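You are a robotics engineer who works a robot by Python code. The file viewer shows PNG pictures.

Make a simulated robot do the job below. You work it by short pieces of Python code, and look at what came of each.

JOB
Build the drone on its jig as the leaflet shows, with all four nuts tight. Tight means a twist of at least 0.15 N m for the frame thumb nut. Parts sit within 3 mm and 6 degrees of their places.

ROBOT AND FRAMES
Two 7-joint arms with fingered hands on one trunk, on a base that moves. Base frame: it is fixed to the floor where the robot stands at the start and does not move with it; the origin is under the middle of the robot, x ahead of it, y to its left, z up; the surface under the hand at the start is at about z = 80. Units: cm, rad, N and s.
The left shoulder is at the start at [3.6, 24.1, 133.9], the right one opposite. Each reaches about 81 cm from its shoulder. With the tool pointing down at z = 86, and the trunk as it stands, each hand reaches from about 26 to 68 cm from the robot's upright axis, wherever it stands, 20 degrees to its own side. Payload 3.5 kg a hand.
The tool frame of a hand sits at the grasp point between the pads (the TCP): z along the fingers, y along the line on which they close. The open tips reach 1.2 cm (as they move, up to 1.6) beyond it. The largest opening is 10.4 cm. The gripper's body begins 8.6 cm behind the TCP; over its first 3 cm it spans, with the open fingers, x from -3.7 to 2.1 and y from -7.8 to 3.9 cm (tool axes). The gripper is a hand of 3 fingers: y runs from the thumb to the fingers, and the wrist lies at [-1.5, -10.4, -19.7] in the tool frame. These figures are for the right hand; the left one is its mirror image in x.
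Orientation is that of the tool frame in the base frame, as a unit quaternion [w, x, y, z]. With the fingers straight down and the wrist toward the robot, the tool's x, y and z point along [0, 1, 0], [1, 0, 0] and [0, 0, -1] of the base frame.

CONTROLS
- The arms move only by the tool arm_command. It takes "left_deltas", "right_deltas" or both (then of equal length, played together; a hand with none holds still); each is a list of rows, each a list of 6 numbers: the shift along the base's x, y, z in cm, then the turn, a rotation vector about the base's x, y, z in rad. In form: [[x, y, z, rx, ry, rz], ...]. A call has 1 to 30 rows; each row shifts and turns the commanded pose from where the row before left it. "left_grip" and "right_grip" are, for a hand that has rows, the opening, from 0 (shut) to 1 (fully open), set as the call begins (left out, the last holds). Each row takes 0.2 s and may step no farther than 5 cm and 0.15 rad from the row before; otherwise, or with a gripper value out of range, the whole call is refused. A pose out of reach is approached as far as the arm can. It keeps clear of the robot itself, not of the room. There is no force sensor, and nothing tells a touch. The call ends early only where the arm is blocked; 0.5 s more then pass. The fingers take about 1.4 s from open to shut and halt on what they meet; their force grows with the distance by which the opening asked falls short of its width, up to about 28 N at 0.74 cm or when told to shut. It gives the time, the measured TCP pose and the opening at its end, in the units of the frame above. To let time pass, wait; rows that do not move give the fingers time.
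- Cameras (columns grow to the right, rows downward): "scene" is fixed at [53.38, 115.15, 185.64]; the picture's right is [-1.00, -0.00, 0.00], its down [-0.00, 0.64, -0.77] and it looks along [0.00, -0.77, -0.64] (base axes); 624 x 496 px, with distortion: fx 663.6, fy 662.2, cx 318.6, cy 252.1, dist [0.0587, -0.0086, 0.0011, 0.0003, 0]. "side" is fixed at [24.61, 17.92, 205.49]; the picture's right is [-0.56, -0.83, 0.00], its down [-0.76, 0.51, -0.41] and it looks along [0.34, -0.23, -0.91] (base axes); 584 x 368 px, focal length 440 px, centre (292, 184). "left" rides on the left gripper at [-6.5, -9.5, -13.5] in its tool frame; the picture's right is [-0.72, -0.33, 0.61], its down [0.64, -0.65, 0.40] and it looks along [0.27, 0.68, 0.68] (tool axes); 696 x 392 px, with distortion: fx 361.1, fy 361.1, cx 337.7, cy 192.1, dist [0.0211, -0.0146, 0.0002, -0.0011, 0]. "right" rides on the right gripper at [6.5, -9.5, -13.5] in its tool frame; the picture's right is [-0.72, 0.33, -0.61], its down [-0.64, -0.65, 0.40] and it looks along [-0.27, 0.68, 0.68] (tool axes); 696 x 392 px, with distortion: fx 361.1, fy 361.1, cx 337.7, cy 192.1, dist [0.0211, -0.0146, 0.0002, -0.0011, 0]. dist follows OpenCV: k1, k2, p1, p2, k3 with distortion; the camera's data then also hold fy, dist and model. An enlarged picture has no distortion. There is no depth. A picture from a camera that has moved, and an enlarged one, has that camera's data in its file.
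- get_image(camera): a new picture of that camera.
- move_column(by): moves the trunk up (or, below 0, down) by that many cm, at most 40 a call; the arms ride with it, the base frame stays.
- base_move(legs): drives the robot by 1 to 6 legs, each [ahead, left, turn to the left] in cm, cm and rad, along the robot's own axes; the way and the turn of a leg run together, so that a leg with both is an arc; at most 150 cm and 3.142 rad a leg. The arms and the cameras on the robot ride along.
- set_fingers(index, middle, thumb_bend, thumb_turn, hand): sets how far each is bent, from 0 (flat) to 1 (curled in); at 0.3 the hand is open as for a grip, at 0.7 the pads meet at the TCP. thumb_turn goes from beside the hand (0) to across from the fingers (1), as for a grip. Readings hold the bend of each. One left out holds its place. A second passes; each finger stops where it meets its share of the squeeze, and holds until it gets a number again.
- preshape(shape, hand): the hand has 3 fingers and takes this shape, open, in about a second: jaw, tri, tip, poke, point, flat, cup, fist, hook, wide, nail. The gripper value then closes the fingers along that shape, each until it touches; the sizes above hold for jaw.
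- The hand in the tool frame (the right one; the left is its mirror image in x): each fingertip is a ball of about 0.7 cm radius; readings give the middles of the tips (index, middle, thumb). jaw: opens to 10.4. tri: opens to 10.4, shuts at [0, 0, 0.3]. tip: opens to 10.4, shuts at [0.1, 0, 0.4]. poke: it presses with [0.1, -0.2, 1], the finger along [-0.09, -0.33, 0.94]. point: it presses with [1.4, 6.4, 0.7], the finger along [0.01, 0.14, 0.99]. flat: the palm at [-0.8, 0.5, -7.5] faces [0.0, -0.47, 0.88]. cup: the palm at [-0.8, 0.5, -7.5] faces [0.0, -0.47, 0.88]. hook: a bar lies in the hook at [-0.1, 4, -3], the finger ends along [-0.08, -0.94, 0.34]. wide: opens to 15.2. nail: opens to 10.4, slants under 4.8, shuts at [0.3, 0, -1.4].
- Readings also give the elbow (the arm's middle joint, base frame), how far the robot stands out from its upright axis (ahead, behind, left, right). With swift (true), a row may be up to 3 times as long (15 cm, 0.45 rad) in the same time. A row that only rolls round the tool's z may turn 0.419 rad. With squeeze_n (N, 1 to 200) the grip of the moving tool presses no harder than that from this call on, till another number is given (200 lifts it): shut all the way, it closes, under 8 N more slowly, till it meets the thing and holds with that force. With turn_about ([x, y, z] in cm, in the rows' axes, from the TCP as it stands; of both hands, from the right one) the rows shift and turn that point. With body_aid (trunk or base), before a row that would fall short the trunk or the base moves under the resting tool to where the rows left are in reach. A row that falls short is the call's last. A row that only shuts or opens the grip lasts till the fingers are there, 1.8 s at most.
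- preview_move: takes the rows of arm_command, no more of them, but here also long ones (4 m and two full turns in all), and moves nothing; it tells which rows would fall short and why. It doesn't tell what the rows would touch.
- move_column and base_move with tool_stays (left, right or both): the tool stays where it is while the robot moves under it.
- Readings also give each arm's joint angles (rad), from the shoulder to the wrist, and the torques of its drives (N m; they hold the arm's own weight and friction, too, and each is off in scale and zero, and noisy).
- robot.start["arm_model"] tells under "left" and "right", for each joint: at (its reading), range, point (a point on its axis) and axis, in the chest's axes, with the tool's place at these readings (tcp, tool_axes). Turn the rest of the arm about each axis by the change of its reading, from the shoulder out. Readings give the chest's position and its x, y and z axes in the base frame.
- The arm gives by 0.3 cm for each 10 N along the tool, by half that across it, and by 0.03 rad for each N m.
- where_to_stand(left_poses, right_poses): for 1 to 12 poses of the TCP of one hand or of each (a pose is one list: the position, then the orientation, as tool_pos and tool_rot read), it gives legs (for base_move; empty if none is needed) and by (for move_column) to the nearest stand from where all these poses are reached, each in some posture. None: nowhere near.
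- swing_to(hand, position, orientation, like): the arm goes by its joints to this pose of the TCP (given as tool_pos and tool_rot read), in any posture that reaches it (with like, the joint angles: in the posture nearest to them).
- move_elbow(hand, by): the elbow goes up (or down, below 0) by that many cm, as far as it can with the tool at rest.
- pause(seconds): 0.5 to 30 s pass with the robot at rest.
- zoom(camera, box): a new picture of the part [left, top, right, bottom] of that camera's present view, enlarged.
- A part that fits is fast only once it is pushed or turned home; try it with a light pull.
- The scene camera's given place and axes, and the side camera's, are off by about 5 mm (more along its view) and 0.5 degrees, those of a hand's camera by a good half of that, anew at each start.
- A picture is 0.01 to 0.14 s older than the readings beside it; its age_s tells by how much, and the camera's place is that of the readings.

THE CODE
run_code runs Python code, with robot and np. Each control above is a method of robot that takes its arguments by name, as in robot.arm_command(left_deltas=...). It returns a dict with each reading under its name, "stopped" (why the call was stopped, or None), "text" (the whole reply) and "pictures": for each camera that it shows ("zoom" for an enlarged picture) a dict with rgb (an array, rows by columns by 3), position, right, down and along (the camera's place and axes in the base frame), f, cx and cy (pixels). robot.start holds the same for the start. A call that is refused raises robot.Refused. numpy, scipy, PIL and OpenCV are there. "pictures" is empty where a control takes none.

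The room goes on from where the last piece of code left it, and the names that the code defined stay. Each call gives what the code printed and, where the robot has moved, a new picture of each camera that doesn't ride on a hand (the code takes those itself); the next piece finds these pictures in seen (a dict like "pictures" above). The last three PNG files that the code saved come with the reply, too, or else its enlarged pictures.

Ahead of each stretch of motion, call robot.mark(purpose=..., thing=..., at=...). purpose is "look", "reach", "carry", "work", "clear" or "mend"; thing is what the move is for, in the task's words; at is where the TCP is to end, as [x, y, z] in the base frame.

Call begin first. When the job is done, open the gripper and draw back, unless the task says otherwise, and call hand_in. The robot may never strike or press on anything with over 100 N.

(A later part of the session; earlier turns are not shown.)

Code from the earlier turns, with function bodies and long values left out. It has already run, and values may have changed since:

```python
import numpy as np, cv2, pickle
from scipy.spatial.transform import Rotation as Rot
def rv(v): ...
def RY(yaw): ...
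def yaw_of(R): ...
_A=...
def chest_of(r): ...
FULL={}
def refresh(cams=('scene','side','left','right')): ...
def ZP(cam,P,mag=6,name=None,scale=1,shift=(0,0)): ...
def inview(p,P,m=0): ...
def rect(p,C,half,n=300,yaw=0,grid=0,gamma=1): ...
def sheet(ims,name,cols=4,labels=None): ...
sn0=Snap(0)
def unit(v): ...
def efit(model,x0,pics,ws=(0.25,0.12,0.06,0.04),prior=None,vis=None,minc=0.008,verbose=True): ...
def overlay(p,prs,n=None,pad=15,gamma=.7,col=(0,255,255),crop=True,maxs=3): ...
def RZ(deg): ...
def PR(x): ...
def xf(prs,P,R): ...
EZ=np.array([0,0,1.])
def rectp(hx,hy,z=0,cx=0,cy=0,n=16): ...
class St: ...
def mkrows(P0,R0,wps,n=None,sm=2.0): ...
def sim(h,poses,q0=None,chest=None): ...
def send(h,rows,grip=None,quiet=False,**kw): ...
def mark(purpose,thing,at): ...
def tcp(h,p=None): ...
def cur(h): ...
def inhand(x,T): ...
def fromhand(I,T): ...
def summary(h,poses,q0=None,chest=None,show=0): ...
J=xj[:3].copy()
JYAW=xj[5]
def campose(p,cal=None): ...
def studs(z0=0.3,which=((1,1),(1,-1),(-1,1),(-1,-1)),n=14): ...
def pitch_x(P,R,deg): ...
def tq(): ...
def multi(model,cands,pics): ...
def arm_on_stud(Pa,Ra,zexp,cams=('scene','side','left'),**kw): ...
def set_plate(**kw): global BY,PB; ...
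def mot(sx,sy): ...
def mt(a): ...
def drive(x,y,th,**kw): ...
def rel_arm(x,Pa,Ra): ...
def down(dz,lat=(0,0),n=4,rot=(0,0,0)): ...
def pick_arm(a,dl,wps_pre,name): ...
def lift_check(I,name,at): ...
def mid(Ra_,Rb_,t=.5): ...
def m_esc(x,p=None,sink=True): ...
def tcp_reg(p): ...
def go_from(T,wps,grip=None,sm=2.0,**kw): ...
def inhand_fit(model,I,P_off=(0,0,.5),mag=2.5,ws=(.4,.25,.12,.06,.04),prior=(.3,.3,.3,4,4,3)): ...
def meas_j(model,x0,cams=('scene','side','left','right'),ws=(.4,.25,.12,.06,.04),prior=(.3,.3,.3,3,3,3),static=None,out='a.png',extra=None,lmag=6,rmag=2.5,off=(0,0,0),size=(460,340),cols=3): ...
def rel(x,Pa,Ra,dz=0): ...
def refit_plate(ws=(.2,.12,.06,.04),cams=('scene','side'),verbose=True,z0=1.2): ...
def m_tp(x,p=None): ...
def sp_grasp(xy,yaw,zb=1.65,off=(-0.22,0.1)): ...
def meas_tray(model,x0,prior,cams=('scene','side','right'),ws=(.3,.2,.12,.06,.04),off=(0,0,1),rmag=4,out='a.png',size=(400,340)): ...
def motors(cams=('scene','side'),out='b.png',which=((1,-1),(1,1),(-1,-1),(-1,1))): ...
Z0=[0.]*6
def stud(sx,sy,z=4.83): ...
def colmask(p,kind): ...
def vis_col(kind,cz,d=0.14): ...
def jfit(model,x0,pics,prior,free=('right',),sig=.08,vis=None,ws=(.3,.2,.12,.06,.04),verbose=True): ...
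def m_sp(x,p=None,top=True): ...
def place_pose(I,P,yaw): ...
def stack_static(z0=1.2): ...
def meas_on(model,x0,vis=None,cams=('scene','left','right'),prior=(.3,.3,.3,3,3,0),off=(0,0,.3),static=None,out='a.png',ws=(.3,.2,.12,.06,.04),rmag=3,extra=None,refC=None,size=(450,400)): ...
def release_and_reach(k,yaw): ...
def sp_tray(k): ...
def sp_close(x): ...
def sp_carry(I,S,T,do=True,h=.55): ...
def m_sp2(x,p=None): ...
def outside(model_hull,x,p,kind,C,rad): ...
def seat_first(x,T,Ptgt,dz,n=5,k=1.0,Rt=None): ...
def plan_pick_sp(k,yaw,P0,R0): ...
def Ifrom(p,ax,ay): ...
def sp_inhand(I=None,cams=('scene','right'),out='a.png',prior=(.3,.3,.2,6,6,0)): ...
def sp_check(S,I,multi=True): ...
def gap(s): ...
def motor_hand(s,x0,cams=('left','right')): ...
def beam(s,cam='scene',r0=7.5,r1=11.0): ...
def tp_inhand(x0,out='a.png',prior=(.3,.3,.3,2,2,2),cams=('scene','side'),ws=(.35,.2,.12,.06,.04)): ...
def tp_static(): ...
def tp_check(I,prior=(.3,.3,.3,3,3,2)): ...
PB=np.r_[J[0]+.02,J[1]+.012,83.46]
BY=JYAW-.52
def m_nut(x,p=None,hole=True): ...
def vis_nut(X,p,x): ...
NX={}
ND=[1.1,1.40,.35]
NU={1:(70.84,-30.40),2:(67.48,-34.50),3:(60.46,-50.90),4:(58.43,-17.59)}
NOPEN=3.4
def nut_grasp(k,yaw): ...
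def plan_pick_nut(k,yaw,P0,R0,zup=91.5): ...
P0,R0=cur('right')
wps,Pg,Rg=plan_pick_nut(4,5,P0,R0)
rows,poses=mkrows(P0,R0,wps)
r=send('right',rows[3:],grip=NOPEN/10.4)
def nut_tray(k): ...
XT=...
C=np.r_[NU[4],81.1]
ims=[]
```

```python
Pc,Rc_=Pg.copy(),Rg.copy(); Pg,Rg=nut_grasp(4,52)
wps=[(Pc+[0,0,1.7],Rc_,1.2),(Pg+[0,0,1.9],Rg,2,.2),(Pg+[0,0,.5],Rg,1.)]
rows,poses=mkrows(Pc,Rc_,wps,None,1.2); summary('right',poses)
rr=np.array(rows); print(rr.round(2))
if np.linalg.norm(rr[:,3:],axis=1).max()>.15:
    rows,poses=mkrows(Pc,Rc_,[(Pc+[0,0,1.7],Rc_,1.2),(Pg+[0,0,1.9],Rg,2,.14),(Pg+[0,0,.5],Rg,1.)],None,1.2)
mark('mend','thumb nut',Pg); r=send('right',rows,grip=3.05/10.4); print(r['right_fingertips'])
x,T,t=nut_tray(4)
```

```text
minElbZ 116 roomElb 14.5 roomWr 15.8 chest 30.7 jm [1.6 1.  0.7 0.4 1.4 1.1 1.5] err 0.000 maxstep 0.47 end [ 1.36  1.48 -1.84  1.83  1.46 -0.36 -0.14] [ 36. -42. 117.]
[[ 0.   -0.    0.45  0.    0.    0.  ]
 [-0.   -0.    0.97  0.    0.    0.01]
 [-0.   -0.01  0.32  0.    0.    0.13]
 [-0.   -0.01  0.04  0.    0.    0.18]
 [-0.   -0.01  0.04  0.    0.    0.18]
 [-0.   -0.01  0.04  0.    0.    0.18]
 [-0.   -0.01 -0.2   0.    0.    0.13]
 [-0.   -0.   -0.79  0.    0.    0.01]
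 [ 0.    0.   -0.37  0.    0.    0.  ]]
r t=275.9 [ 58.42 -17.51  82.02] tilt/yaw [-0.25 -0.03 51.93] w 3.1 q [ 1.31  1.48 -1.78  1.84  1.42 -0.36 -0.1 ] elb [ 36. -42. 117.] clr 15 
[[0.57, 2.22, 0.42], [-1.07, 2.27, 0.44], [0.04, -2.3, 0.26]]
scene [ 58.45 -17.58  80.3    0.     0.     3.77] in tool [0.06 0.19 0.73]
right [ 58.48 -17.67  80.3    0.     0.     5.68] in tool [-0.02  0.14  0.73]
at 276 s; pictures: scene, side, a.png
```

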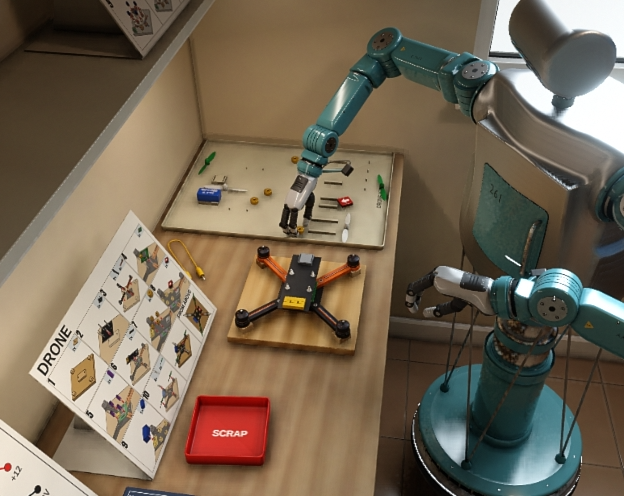

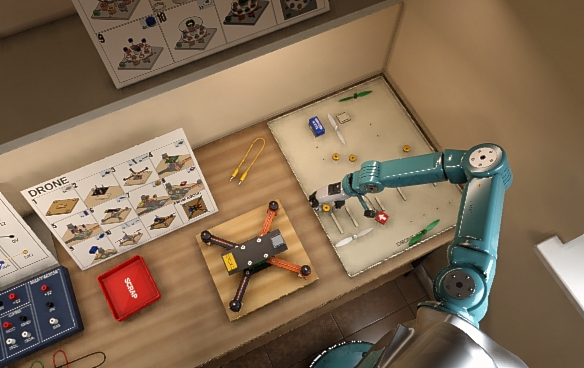

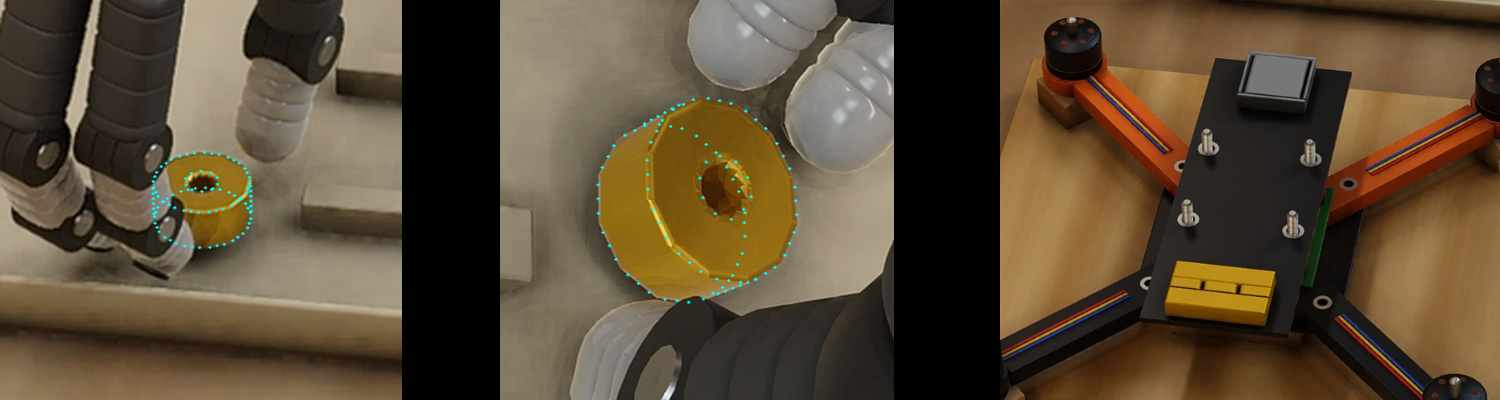

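```python
mark('reach','thumb nut',Pg)
r=down(.42,(0,0),2)
r=send('right',[Z0]*3,grip=0,squeeze_n=9); print(r['right_fingertips'])
def nut_inhand(x0,cams=('scene','side','right'),out='a.png',prior=(.3,.3,.2,4,4,8),rm=3.5):
    refresh(cams); T=tcp('right',FULL['right'])
    pics=[ZP(c,x0[:3]+[0,0,.9],rm if c=='right' else 6) for c in cams]
    x,xs=jfit(m_nut,x0,pics,prior,free=('right','left'),vis=vis_nut,ws=(.25,.15,.08,.04))
    I=inhand(xs[-1],T); print('in hand',I[0].round(2),'axis',I[1][:,2].round(3))
    sheet([overlay(p,m_nut(xx),(450,400),pad=60) for p,xx in zip(pics,xs)],out,3); return I,x,T
I,x,T=nut_inhand(np.r_[NU[4],80.3,0,0,5.])
def fit_studs(which=((1,1),(1,-1),(-1,1),(-1,-1)),cams=('scene','side'),out='b.png'):
    refresh(cams); pics=[ZP(c,PB+[0,0,4]) for c in cams]
    def m(x,p=None):
        P,R=PR(x); o=[]
        for a,b in which: o+=[('cyl',(a*2.4,b*2.4,3.85),(a*2.4,b*2.4,4.6),.24,8),('dome',(a*2.4,b*2.4,4.59),EZ,.24,8)]
        return xf(o+rectp(4.8,4.8),P,R)
    x=efit(m,np.r_[PB[:2],83.46,0,0,BY],pics,ws=(.15,.08,.04),prior=[.15,.15,0,0,0,1]); print('plate',(x-np.r_[J+[0,0,.3],0,0,JYAW]).round(2))
    sheet([overlay(p,m(x),(600,500)) for p in pics],out,2); return x
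xs_=fit_studs(); PB=xs_[:3].copy(); BY=xs_[5]
```

```text
r t=276.6 [ 58.43 -17.56  81.56] tilt/yaw [-0.25 -0.03 51.93] w 3.12 q [ 1.3   1.48 -1.78  1.83  1.42 -0.35 -0.1 ] elb [ 36. -42. 117.] clr 15 
r t=278.3 [ 58.41 -17.56  81.54] tilt/yaw [-0.25 -0.03 51.93] w 1.53 q [ 1.3   1.48 -1.78  1.83  1.42 -0.35 -0.1 ] elb [ 36. -42. 117.] clr 15 
[[0.69, 1.34, 0.32], [-1.14, 1.21, 0.34], [-0.05, -1.72, 0.29]]
fit [ 58.39  -17.797  80.319  -1.358   0.018   7.132   0.025   0.108  -0.07 ] sd [0.019 0.028 0.027 1.095 1.03  2.458 0.062 0.032 0.083] ['scene 27/94', 'side 29/94', 'right 33/94']
in hand [-0.1  -0.03  1.28] axis [ 0.011  0.017 -1.   ]
fit [57.627  8.105 83.46   0.     0.    -8.882] sd [0.005 0.005 0.    0.    0.    0.087] ['scene 111/160', 'side 92/160']
plate [ 0.01  0.01  0.02  0.    0.   -0.53]
at 278 s; pictures: scene, side, a.png, b.png
```

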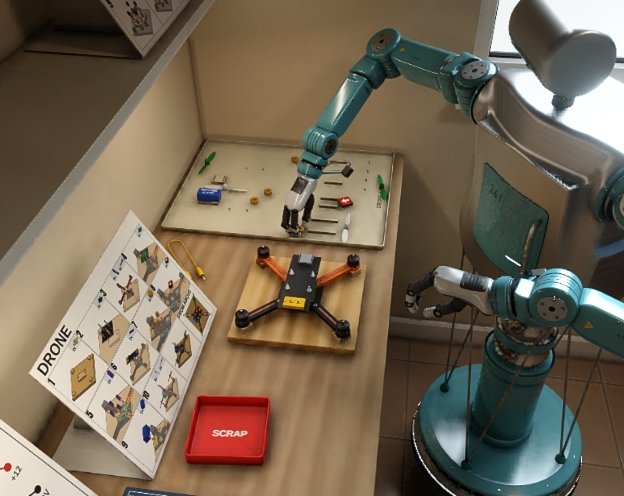

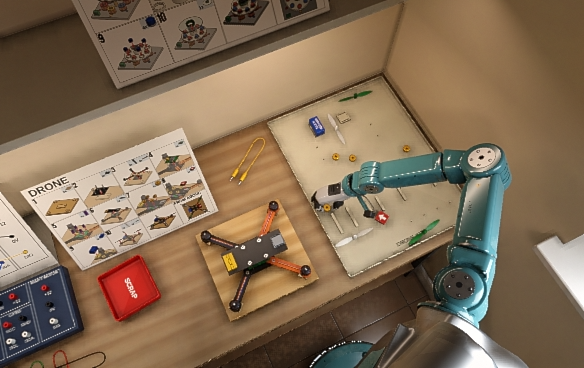

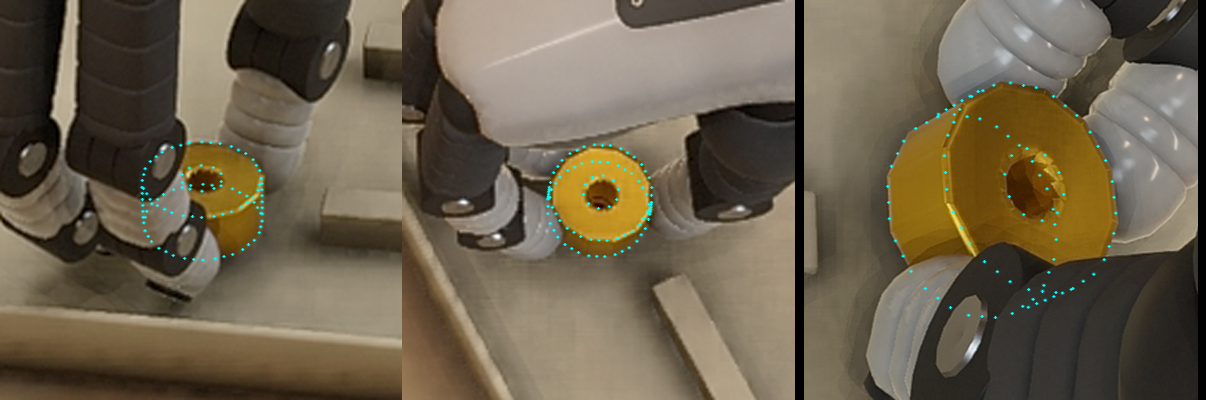

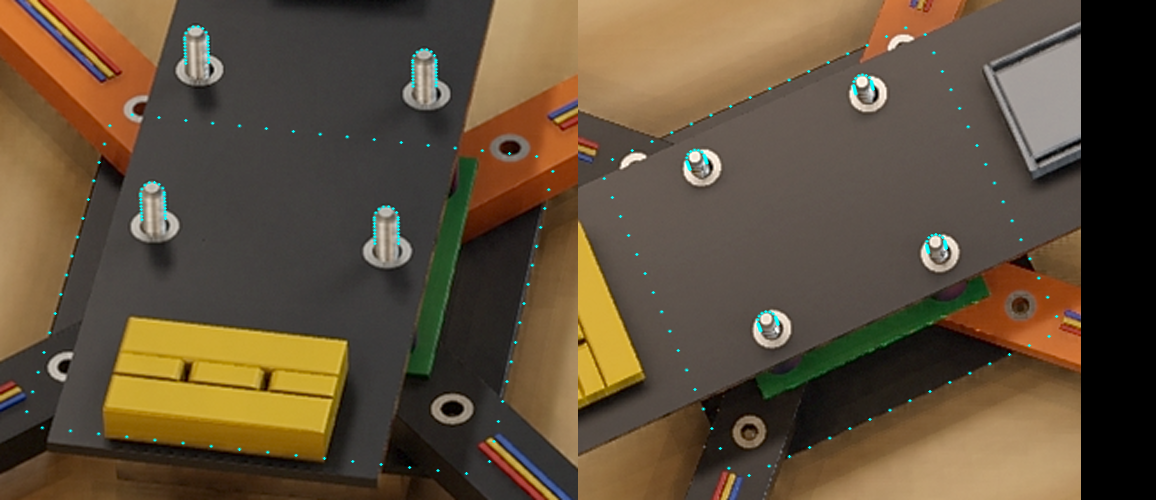

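```python
def nut_static():
    o=[]
    for s in((1,1),(1,-1),(-1,1),(-1,-1)):
        if s not in NUTS: o+=studs(3.85,(s,),8)
    t=m_tp(XT); return o+t[:4]+[t[4+2*i] for i,s in enumerate(((1,1),(1,-1),(-1,1),(-1,-1))) if s not in NUTS]+t[12:]
NUTS={}
def nut_check(S,x0,cams=('scene','side','left','right'),prior=(.25,.25,.3,3,3,10),out='a.png',ws=(.25,.15,.08,.04)):
    x,T=meas_on(m_nut,x0,vis_nut,cams=cams,prior=prior,off=(0,0,.6),static=nut_static(),out=None,ws=ws,refC=PB+[0,0,3.8])
    if out: sheet([overlay(p,m_nut(x)+studs(3.85,(S,)),(400,380),pad=45) for p in meas_on.pics],out,4)
    I=inhand(x,T); b=x[:3]-stud(*S); print('off',b.round(3),'gap to plate %.2f'%(x[2]-XT[2]),'tilt,yaw',x[3:6].round(1),'inhand',I[0].round(2),I[1][:,2].round(3)); return x,T,I,b
def nut_carry(I,S,T,yaw,h=.5,do=True):
    Pt,Rt=place_pose(I,stud(*S)+[0,0,h],yaw); d=unit(np.r_[(Pt-T[0])[:2],0])
    wps=[(T[0]+[0,0,2.5],T[1],2.),(T[0]+d*4+[0,0,9.5],mid(T[1],Rt,.1)),(Pt-d*4+[0,0,2.0],mid(T[1],Rt,.95)),(Pt+[0,0,.6]-d*.3,Rt,3),(Pt,Rt,1)]
    rows,poses=mkrows(T[0],T[1],wps); s=summary('right',poses)
    if do: mark('carry','thumb nut',Pt-[0,0,.6]); send('right',rows)
    return s
S=(1,-1); nut_carry(I,S,T,52)
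x,T,I,b=nut_check(S,fromhand(I,tcp('right')))
```

```text
minElbZ 115 roomElb 14.3 roomWr 15.8 chest 29.3 jm [1.5 1.  0.8 0.5 1.4 1.2 2.4] err 0.000 maxstep 0.15 end [ 1.47  0.96 -1.61  1.87  1.   -0.81  0.64] [ 46. -30. 115.]
r t=281.0 [59.57  5.29 90.21] tilt/yaw [ 0.98  0.03 51.83] w 1.54 q [ 1.45  0.96 -1.58  1.87  1.01 -0.83  0.62] elb [ 46. -30. 115.] clr 28 
fit [59.679  5.143 88.907 -0.192  0.246  6.996] sd [0.012 0.011 0.007 0.613 0.523 2.23 ] ['scene 16/94', 'side 32/94', 'left 35/94', 'right 36/94']
off [ 0.052 -0.22   0.617] gap to plate 1.83 tilt,yaw [-0.2  0.2  7. ] inhand [-0.15 -0.02  1.29] [ 0.011  0.015 -1.   ]
at 281 s; pictures: scene, side, a.png
```

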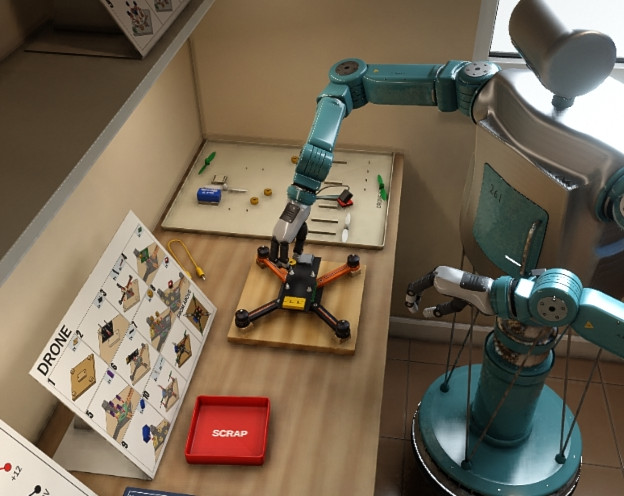

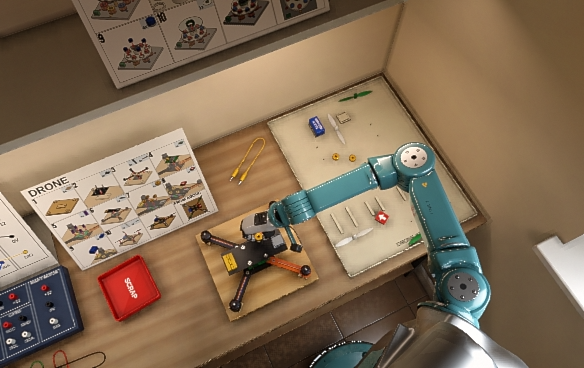

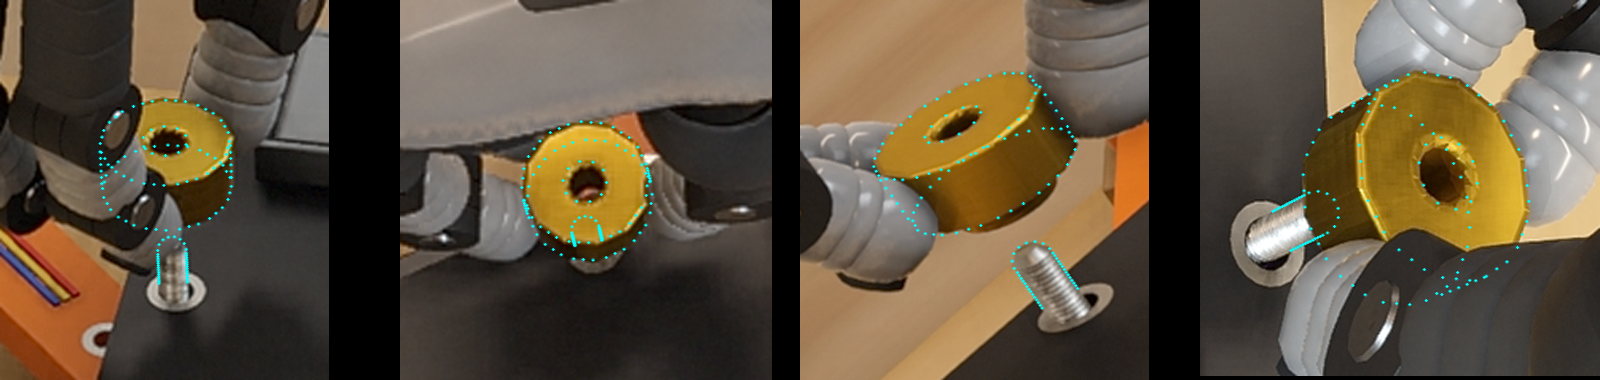

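```python
r=seat_first(x,T,stud(*S)+[0,.02,0],b[2]+.3,5); print(r['right_joint torques'])
x,T,I,b=nut_check(S,fromhand(I,tcp('right')))
```

```text
shift [-0.057  0.235 -0.   ] rot [ 0.2 -0.2  0. ]
r t=282.5 [59.39  5.67 89.3 ] tilt/yaw [ 0.94 -0.45 51.83] w 1.53 q [ 1.43  0.95 -1.58  1.87  0.96 -0.82  0.65] elb [ 46. -30. 114.] clr 28 
[10.67, 0.53, 5.36, 1.22, 0.01, 0.66, 0.1]
fit [59.57   5.443 88.107 -6.177 -6.075  3.857] sd [0.015 0.015 0.007 0.847 0.73  2.163] ['scene 22/94', 'side 34/94', 'left 29/94', 'right 31/94']
off [-0.058  0.08  -0.183] gap to plate 1.03 tilt,yaw [-6.2 -6.1  3.9] inhand [-0.24 -0.07  1.2 ] [ 0.153  0.035 -0.988]
at 283 s; pictures: scene, side, a.png
```

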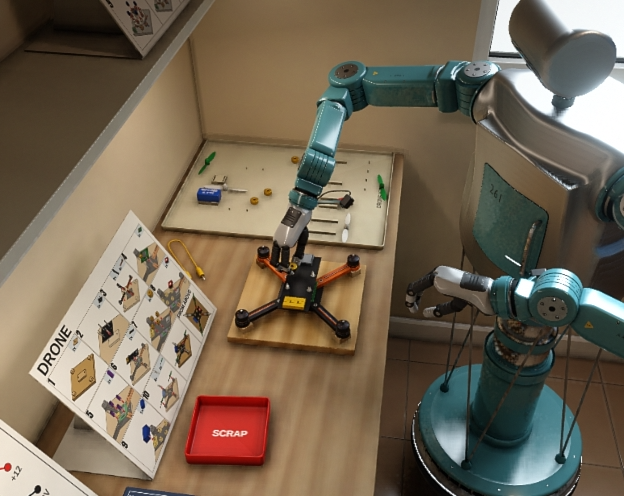

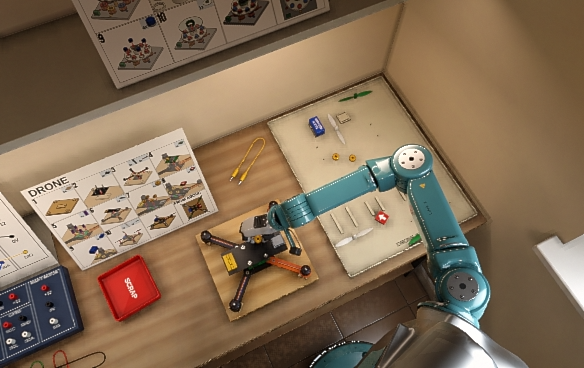

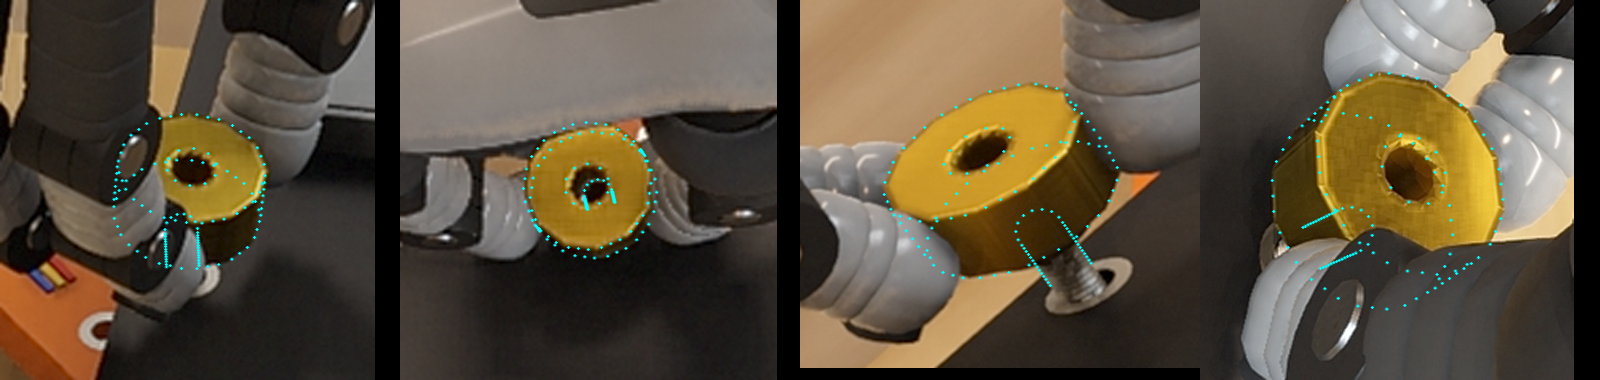

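```python
r=send('right',[[.13,-.15,0,0,0,0]]); print(r['right_joint torques'])
x0=x.copy(); x0[3:5]*=.4
x,T,I,b=nut_check(S,x0,prior=(.25,.25,.3,6,6,10))
```

```text
r t=283.2 [59.62  5.63 89.15] tilt/yaw [ 1.08 -0.38 51.72] w 1.39 q [ 1.43  0.95 -1.58  1.86  0.96 -0.82  0.65] elb [ 46. -30. 114.] clr 28 
[11.34, 1.03, 6.22, 0.99, -0.24, 0.65, 0.1]
fit [59.607  5.422 87.9   -2.516 -1.408  6.224] sd [0.013 0.013 0.008 0.684 0.575 2.387] ['scene 18/94', 'side 27/94', 'left 37/94', 'right 31/94']
off [-0.02   0.059 -0.39 ] gap to plate 0.82 tilt,yaw [-2.5 -1.4  6.2] inhand [-0.14 -0.02  1.3 ] [ 0.05   0.034 -0.998]
at 283 s; pictures: scene, side, a.png
```

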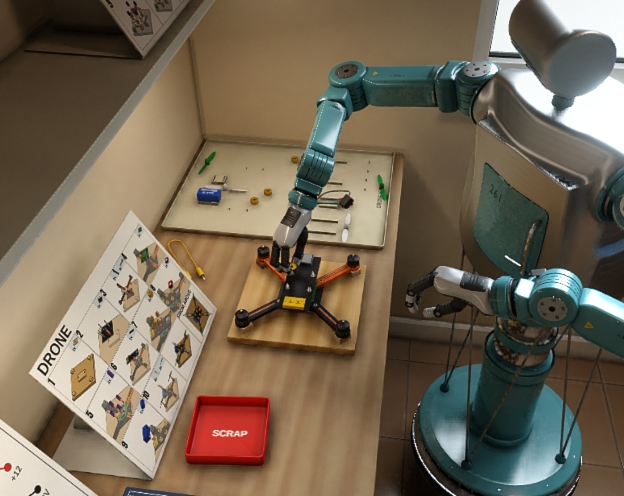

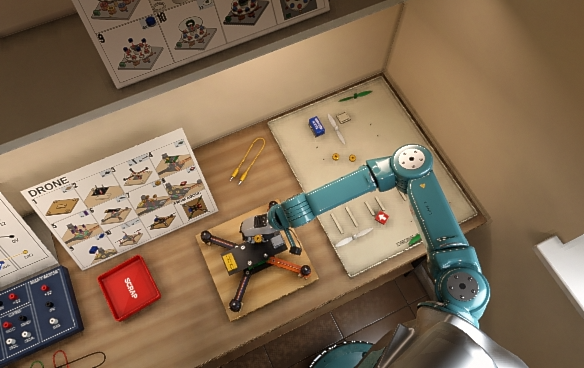

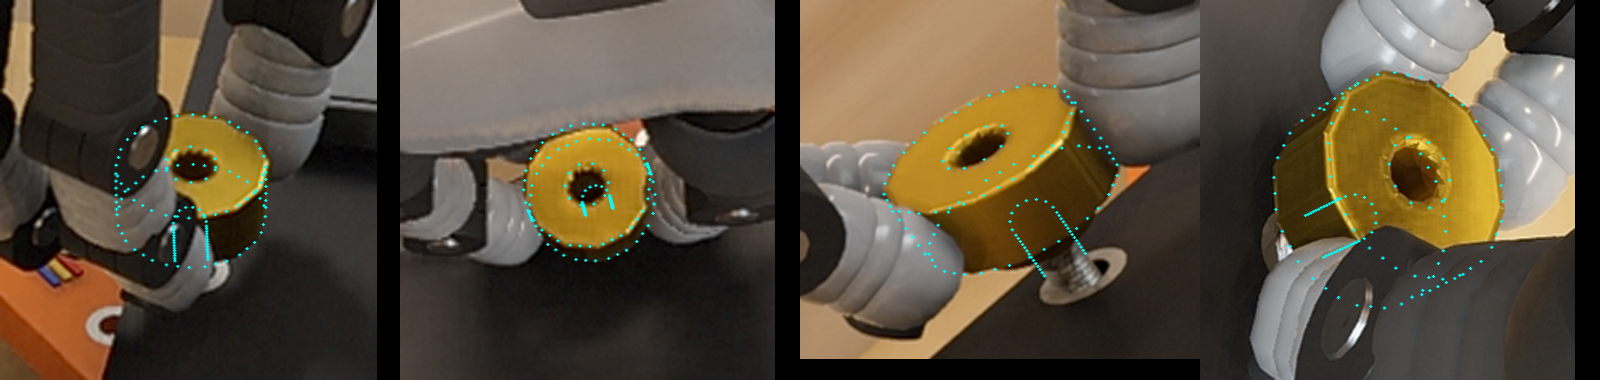

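```python
r=down(.42,(.03,-.07),3); print(r['right_joint torques'])
x0=x.copy(); x0[3:5]=0; x0[2]-=.25
x,T,I,b=nut_check(S,x0,prior=(.25,.25,.3,4,4,10))
```

```text
r t=284.1 [59.5   5.46 88.84] tilt/yaw [ 1.08 -0.38 51.72] w 1.38 q [ 1.42  0.95 -1.59  1.86  0.96 -0.81  0.65] elb [ 46. -30. 114.] clr 28 
[11.2, 1.86, 5.99, 0.75, -0.2, 0.59, 0.04]
fit [59.593  5.337 87.5   -2.219 -0.769  6.703] sd [0.011 0.012 0.007 0.703 0.473 2.057] ['scene 17/94', 'side 30/94', 'left 35/94', 'right 31/94']
off [-0.034 -0.026 -0.79 ] gap to plate 0.42 tilt,yaw [-2.2 -0.8  6.7] inhand [-0.11 -0.01  1.3 ] [ 0.039  0.038 -0.999]
at 284 s; pictures: scene, side, a.png
```

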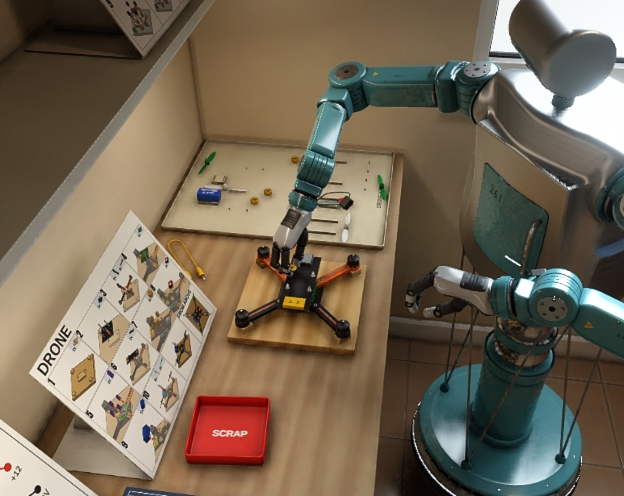

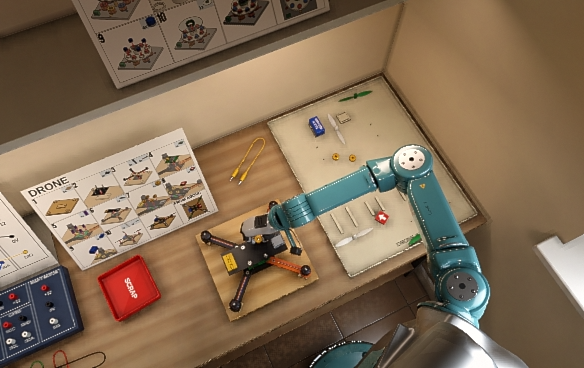

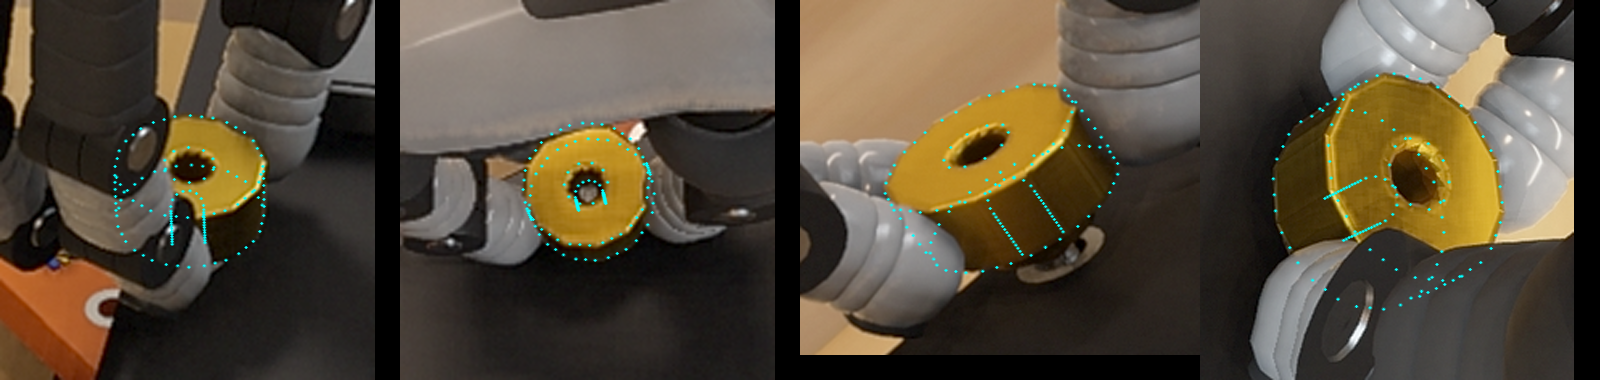

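```python
r=down(.40,(.03,-.01),3); print(r['right_joint torques'])
x0=x.copy(); x0[3:5]=0; x0[2]-=.25
x,T,I,b=nut_check(S,x0,prior=(.25,.25,.3,4,4,10))
```

```text
r t=285.0 [59.66  5.48 88.6 ] tilt/yaw [ 1.15 -0.52 51.83] w 1.36 q [ 1.41  0.95 -1.59  1.85  0.95 -0.8   0.65] elb [ 46. -30. 114.] clr 28 
[9.6, 1.39, 4.5, -0.1, -0.24, 0.2, -0.09]
fit [59.628  5.359 87.354  0.549  1.1    7.328] sd [0.014 0.013 0.008 0.65  0.716 2.532] ['scene 18/94', 'side 20/94', 'left 34/94', 'right 28/94']
off [ 0.    -0.003 -0.936] gap to plate 0.28 tilt,yaw [0.5 1.1 7.3] inhand [-0.07  0.01  1.25] [-0.019  0.023 -1.   ]
at 285 s; pictures: scene, side, a.png
```

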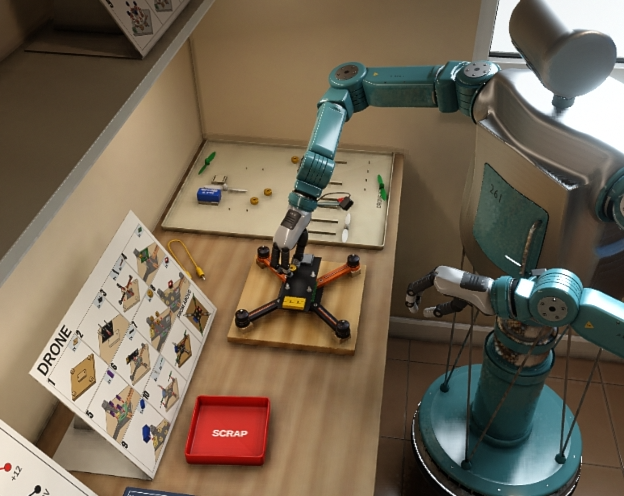

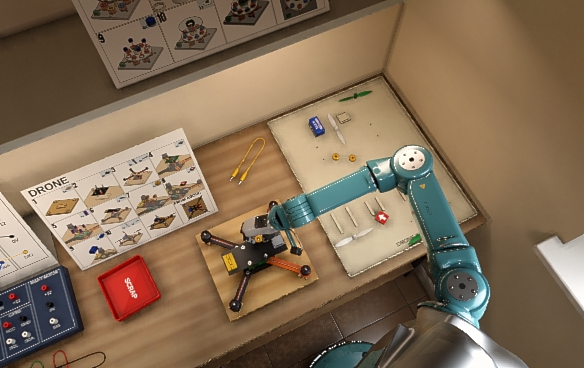

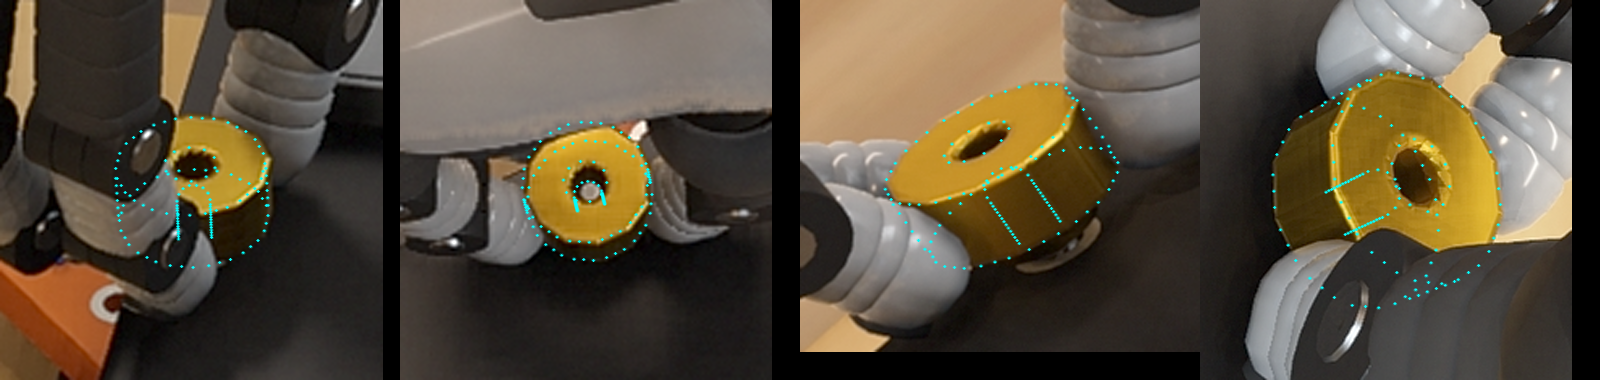

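```python
def turn_rows(P0,R0,C,yaw1,dz=0,rate=.145,level=True,sm=1.0):
    """turn about the vertical through C from the pose (P0,R0) to the tool yaw yaw1"""
    y0=yaw_of(R0); a=(yaw1-y0+180)%360-180 if abs(yaw1-y0)<1e-9 else yaw1-y0
    n=int(np.ceil(abs(np.radians(a))/rate+sm)); t=np.array([np.clip((i-np.linspace(0,sm,11))/(n-sm),0,1).mean() for i in range(1,n+1)])
    Rl=RY(y0) if level else R0; dR=Rot.from_matrix(Rl@R0.T).as_rotvec(); rows=[]; poses=[]; Pp,Rp=P0,R0
    for k in t:
        M=RZ(a*k)@rv(dR*min(1,2*k)); P=C+M@(P0-C)+[0,0,dz*k]; R=M@R0
        rows.append([float(v) for v in np.r_[P-Pp,Rot.from_matrix(R@Rp.T).as_rotvec()]]); poses.append((P,R)); Pp,Rp=P,R
    return rows,poses
C=np.r_[stud(*S)[:2],88.3]
rows,poses=turn_rows(T[0],cur('right')[1],C,-33,0.0); summary('right',poses); print(len(rows))
mark('work','thumb nut',poses[-1][0]); r=send('right',rows,grip=0,squeeze_n=14); print(r['right_joint torques'],r['right_fingertips'])
x0=x.copy(); x0[3:5]=0; x0[5]=(x[5]-85+15)%30-15
x,T,I,b=nut_check(S,x0,prior=(.1,.1,.3,1,1,15))
```

```text
minElbZ 109 roomElb 23.5 roomWr 22.1 chest 25.1 jm [1.6 0.9 1.  0.6 2.  0.1 0.9] err 0.000 maxstep 0.19 end [ 1.3   0.52 -1.41  1.69  0.66 -1.9   2.06] [ 47. -18. 109.]
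12
r t=287.7 [59.49  5.54 88.48] tilt/yaw [  0.05  -0.1  -32.77] w 1.36 q [ 1.3   0.52 -1.42  1.69  0.66 -1.89  2.06] elb [ 47. -18. 110.] clr 24 
[11.47, 0.62, 4.32, 1.13, -0.08, -0.03, 0.07] [[0.74, 1.37, 0.39], [-1.09, 1.06, 0.34], [-0.02, -1.61, 0.29]]
fit [59.584  5.394 87.341  1.832  1.888 12.18 ] sd [0.021 0.02  0.018 1.076 1.237 2.963] ['scene 33/94', 'side 2/94', 'left 11/94', 'right 28/94']
off [-0.043  0.031 -0.949] gap to plate 0.26 tilt,yaw [ 1.8  1.9 12.2] inhand [-0.08 -0.1   1.15] [-0.005  0.047 -0.999]
at 288 s; pictures: scene, side, a.png
```

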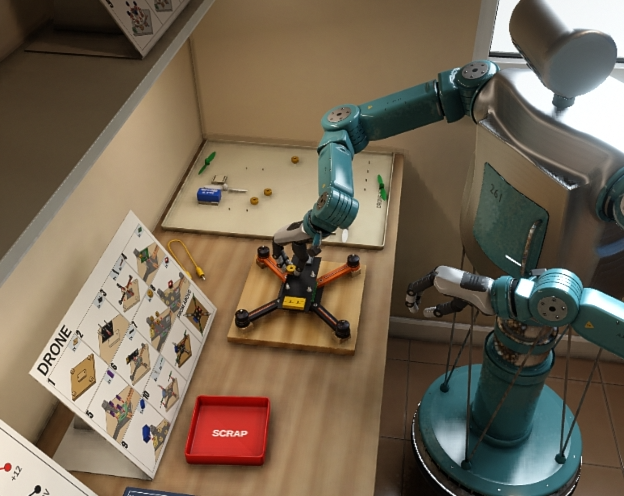

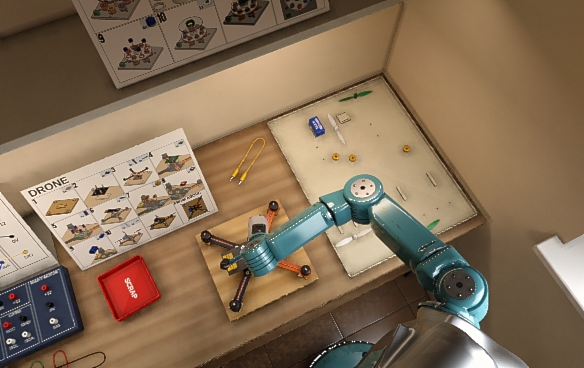

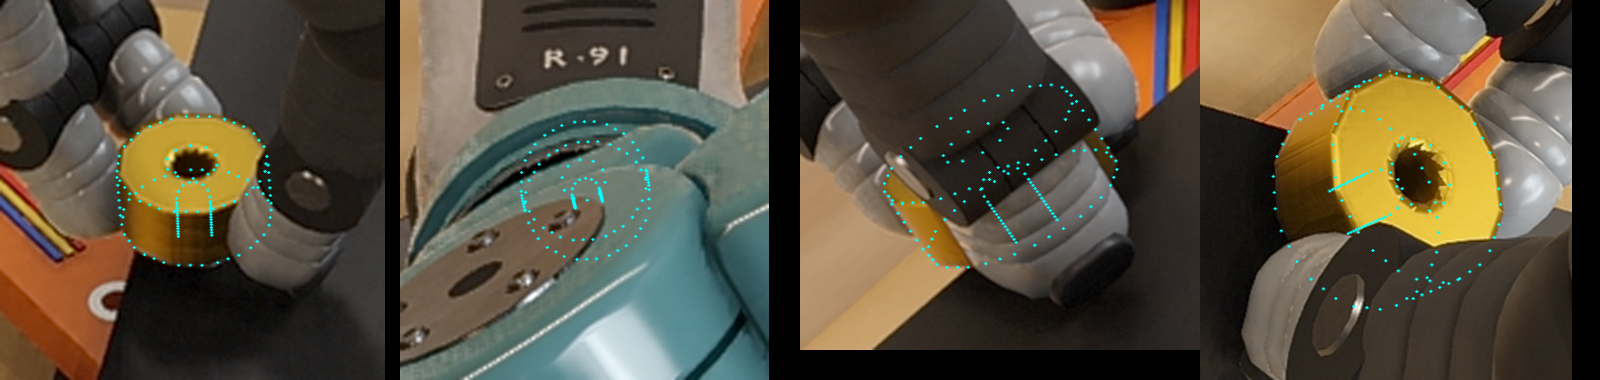

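```python
def roll_rows(deg,rate):
    """pure rolls about the tool's z, eased at both ends; deg>0 is anticlockwise from above"""
    a=np.radians(abs(deg)); n=int(np.ceil(a/rate+1)); w=np.ones(n); w[0]=w[-1]=.5; w*=a/w.sum(); z=-cur('right')[1][:,2]*np.sign(deg)
    if abs(z[2])>np.cos(np.radians(.6)): z=np.array([0,0,np.sign(deg)])
    return [[0.,0.,0.]+[float(v*k) for v in z] for k in w]
def nut_height(S,yaw0=None,z0=None,cams=('scene','side','left','right'),out='a.png'):
    x0=np.r_[stud(*S)[:2],z0 or NZ.get(S,87.35),0,0,0]
    x,T=meas_on(m_nut,x0,vis_nut,cams=cams,prior=(.04,.04,.2,0,0,15),off=(0,0,.6),static=nut_static(),out=None,ws=(.15,.08,.04),refC=PB+[0,0,3.8])
    pics=meas_on.pics; cand=[]
    for y in(0,10,20):
        x1=x.copy(); x1[5]=y; xx=efit(m_nut,x1,pics,ws=(.06,.04),prior=(.03,.03,.05,0,0,10),vis=vis_nut,verbose=False); cand.append(xx)
    x=cand[0]; NZ[S]=x[2]
    print('gap %.3f'%(x[2]-XT[2]),'yaw',[round(c[5]%30,1) for c in cand],'xy',(x[:2]-stud(*S)[:2]).round(2),'| in tool',(T[1].T@(np.r_[stud(*S)[:2],x[2]]-T[0])).round(2))
    if out: sheet([overlay(p,m_nut(x),(400,380),pad=45) for p in pics],out,4)
    return x,T
NZ={}
P0,R0=cur('right'); s=summary('right',[(P0,RY(y)) for y in np.arange(-33,136,6)],show=4)
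d=np.r_[stud(*S)[:2]-T[0][:2],0]; print(d)
rows=[[float(d[0]),float(d[1]),.75,0,0,0]]+roll_rows(168,.35)+[[0,0,-.5,0,0,0]]
print(robot.preview_move(right_deltas=rows)['text'][:150])
r=send('right',rows,grip=2.9/10.4); print(r['right_joint torques'],r['right_fingertips'])
x,T=nut_height(S)
```

```text
minElbZ 110 roomElb 23.6 roomWr 22.2 chest 25.2 jm [1.5 0.9 0.9 0.6 0.8 0.1 0.9] err 0.000 maxstep 0.22 end [ 1.44  0.6  -1.48  1.04  2.07 -1.39 -1.6 ] [ 48. -20. 113.]
[[ 59.7   5.5  88.5   1.3   0.5  -1.4   1.7   0.7  -1.9   2.1  47.4 -17.9 109.6   0. ]
 [ 59.7   5.5  88.5   1.3   0.7  -1.5   1.8   0.6  -1.6   1.8  47.4 -22.2 110.8   0. ]
 [ 59.7   5.5  88.5   1.3   0.8  -1.5   1.9   0.6  -1.3   1.4  46.8 -26.2 112.1   0. ]
 [ 59.7   5.5  88.5   1.4   0.9  -1.6   1.9   0.8  -1.    1.   46.1 -29.  113.5   0. ]
 [ 59.7   5.5  88.5   1.5   0.9  -1.6   1.8   1.2  -0.7   0.3  46.1 -29.7 114.9   0. ]
 [ 59.7   5.5  88.5   1.5   0.9  -1.6   1.6   1.7  -0.8  -0.6  46.6 -28.3 114.6   0. ]
 [ 59.7   5.5  88.5   1.4   0.8  -1.5   1.3   2.   -1.1  -1.2  47.5 -25.  113.5   0. ]
 [ 59.7   5.5  88.5   1.4   0.6  -1.5   1.    2.1  -1.4  -1.6  48.4 -19.9 113.2   0. ]]
[-0.079 -0.043  0.   ]
every row is in reach
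right fingertips at the last pose, as now bent (base frame): [[58.2, 5.9, 88.2], [59.6, 7.0, 88.3], [60.7, 4.3, 88.3]]
r t=290.4 [59.59  5.35 88.66] tilt/yaw [  0.12   0.3  135.03] w 2.85 q [ 1.43  0.61 -1.46  1.05  2.06 -1.4  -1.59] elb [ 48. -20. 113.] clr 27 
[14.41, 0.53, 4.72, 1.33, 0.54, -0.02, 0.09] [[0.58, 2.18, 0.45], [-1.09, 2.09, 0.42], [-0.05, -2.36, 0.32]]
fit [59.605  5.355 87.345  0.     0.     6.642] sd [0.006 0.009 0.007 0.    0.    2.813] ['scene 38/94', 'side 1/94', 'left 10/94', 'right 37/94']
gap 0.266 yaw [np.float64(2.9), np.float64(13.4), np.float64(13.7)] xy [-0.02 -0.01] | in tool [-0.26  0.13  1.35]
at 290 s; pictures: scene, side, a.png
```

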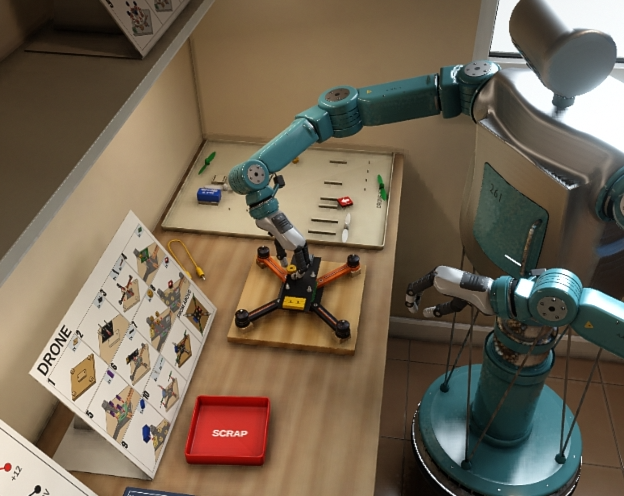

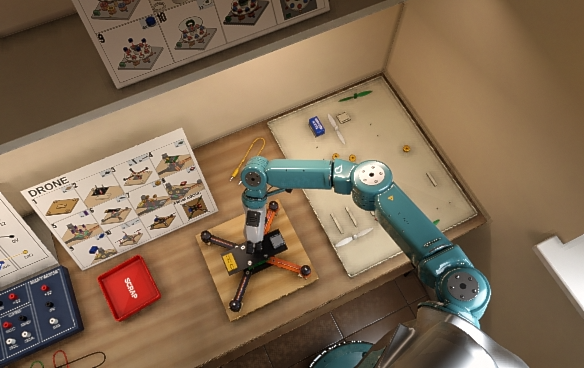

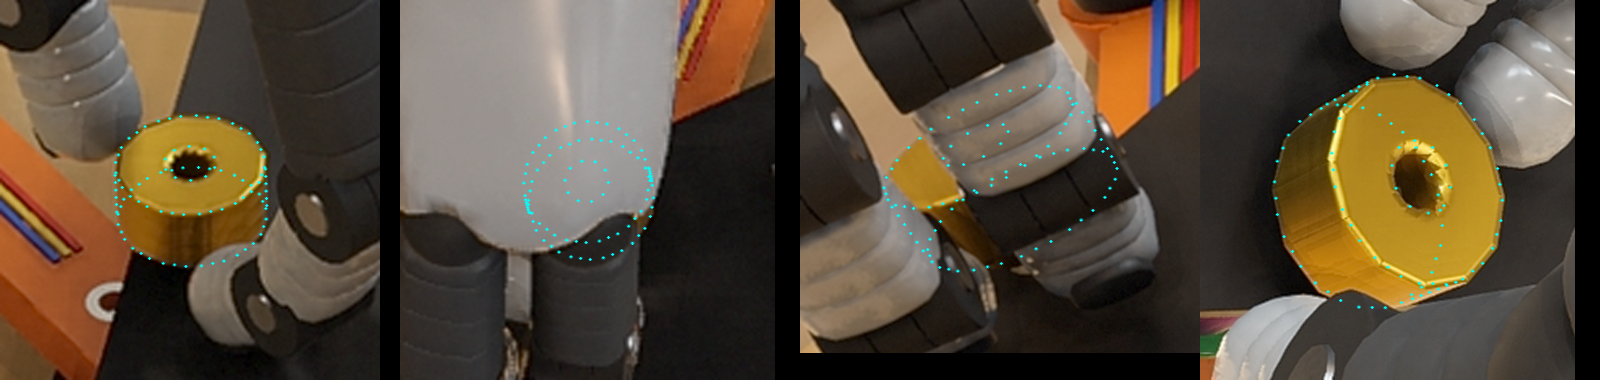

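```python
d=T[1]@np.array([-.13,.06,0])
r=send('right',[[float(d[0]),float(d[1]),0,0,0,0],Z0]+roll_rows(-168,.28),grip=0,squeeze_n=14); print(r['right_joint torques'],r['right_fingertips'])
x,T=nut_height(S,cams=('scene','right'))
```

```text
r t=293.6 [59.65  5.47 88.45] tilt/yaw [  0.27  -0.5  -32.87] w 1.17 q [ 1.36  0.53 -1.5   1.7   0.71 -1.86  2.11] elb [ 48. -18. 111.] clr 25 
[14.25, -0.47, 6.77, 1.02, -1.07, 0.41, 0.24] [[0.59, 1.34, 0.3], [-1.08, 1.0, 0.36], [-0.17, -1.59, 0.22]]
fit [59.674  5.224 87.12   0.     0.    -9.937] sd [0.013 0.031 0.035 0.    0.    3.258] ['scene 27/94', 'right 29/94']
gap 0.010 yaw [np.float64(23.2), np.float64(14.7), np.float64(22.7)] xy [ 0.06 -0.17] | in tool [-0.01 -0.04  1.5 ]
at 294 s; pictures: scene, side, a.png
```

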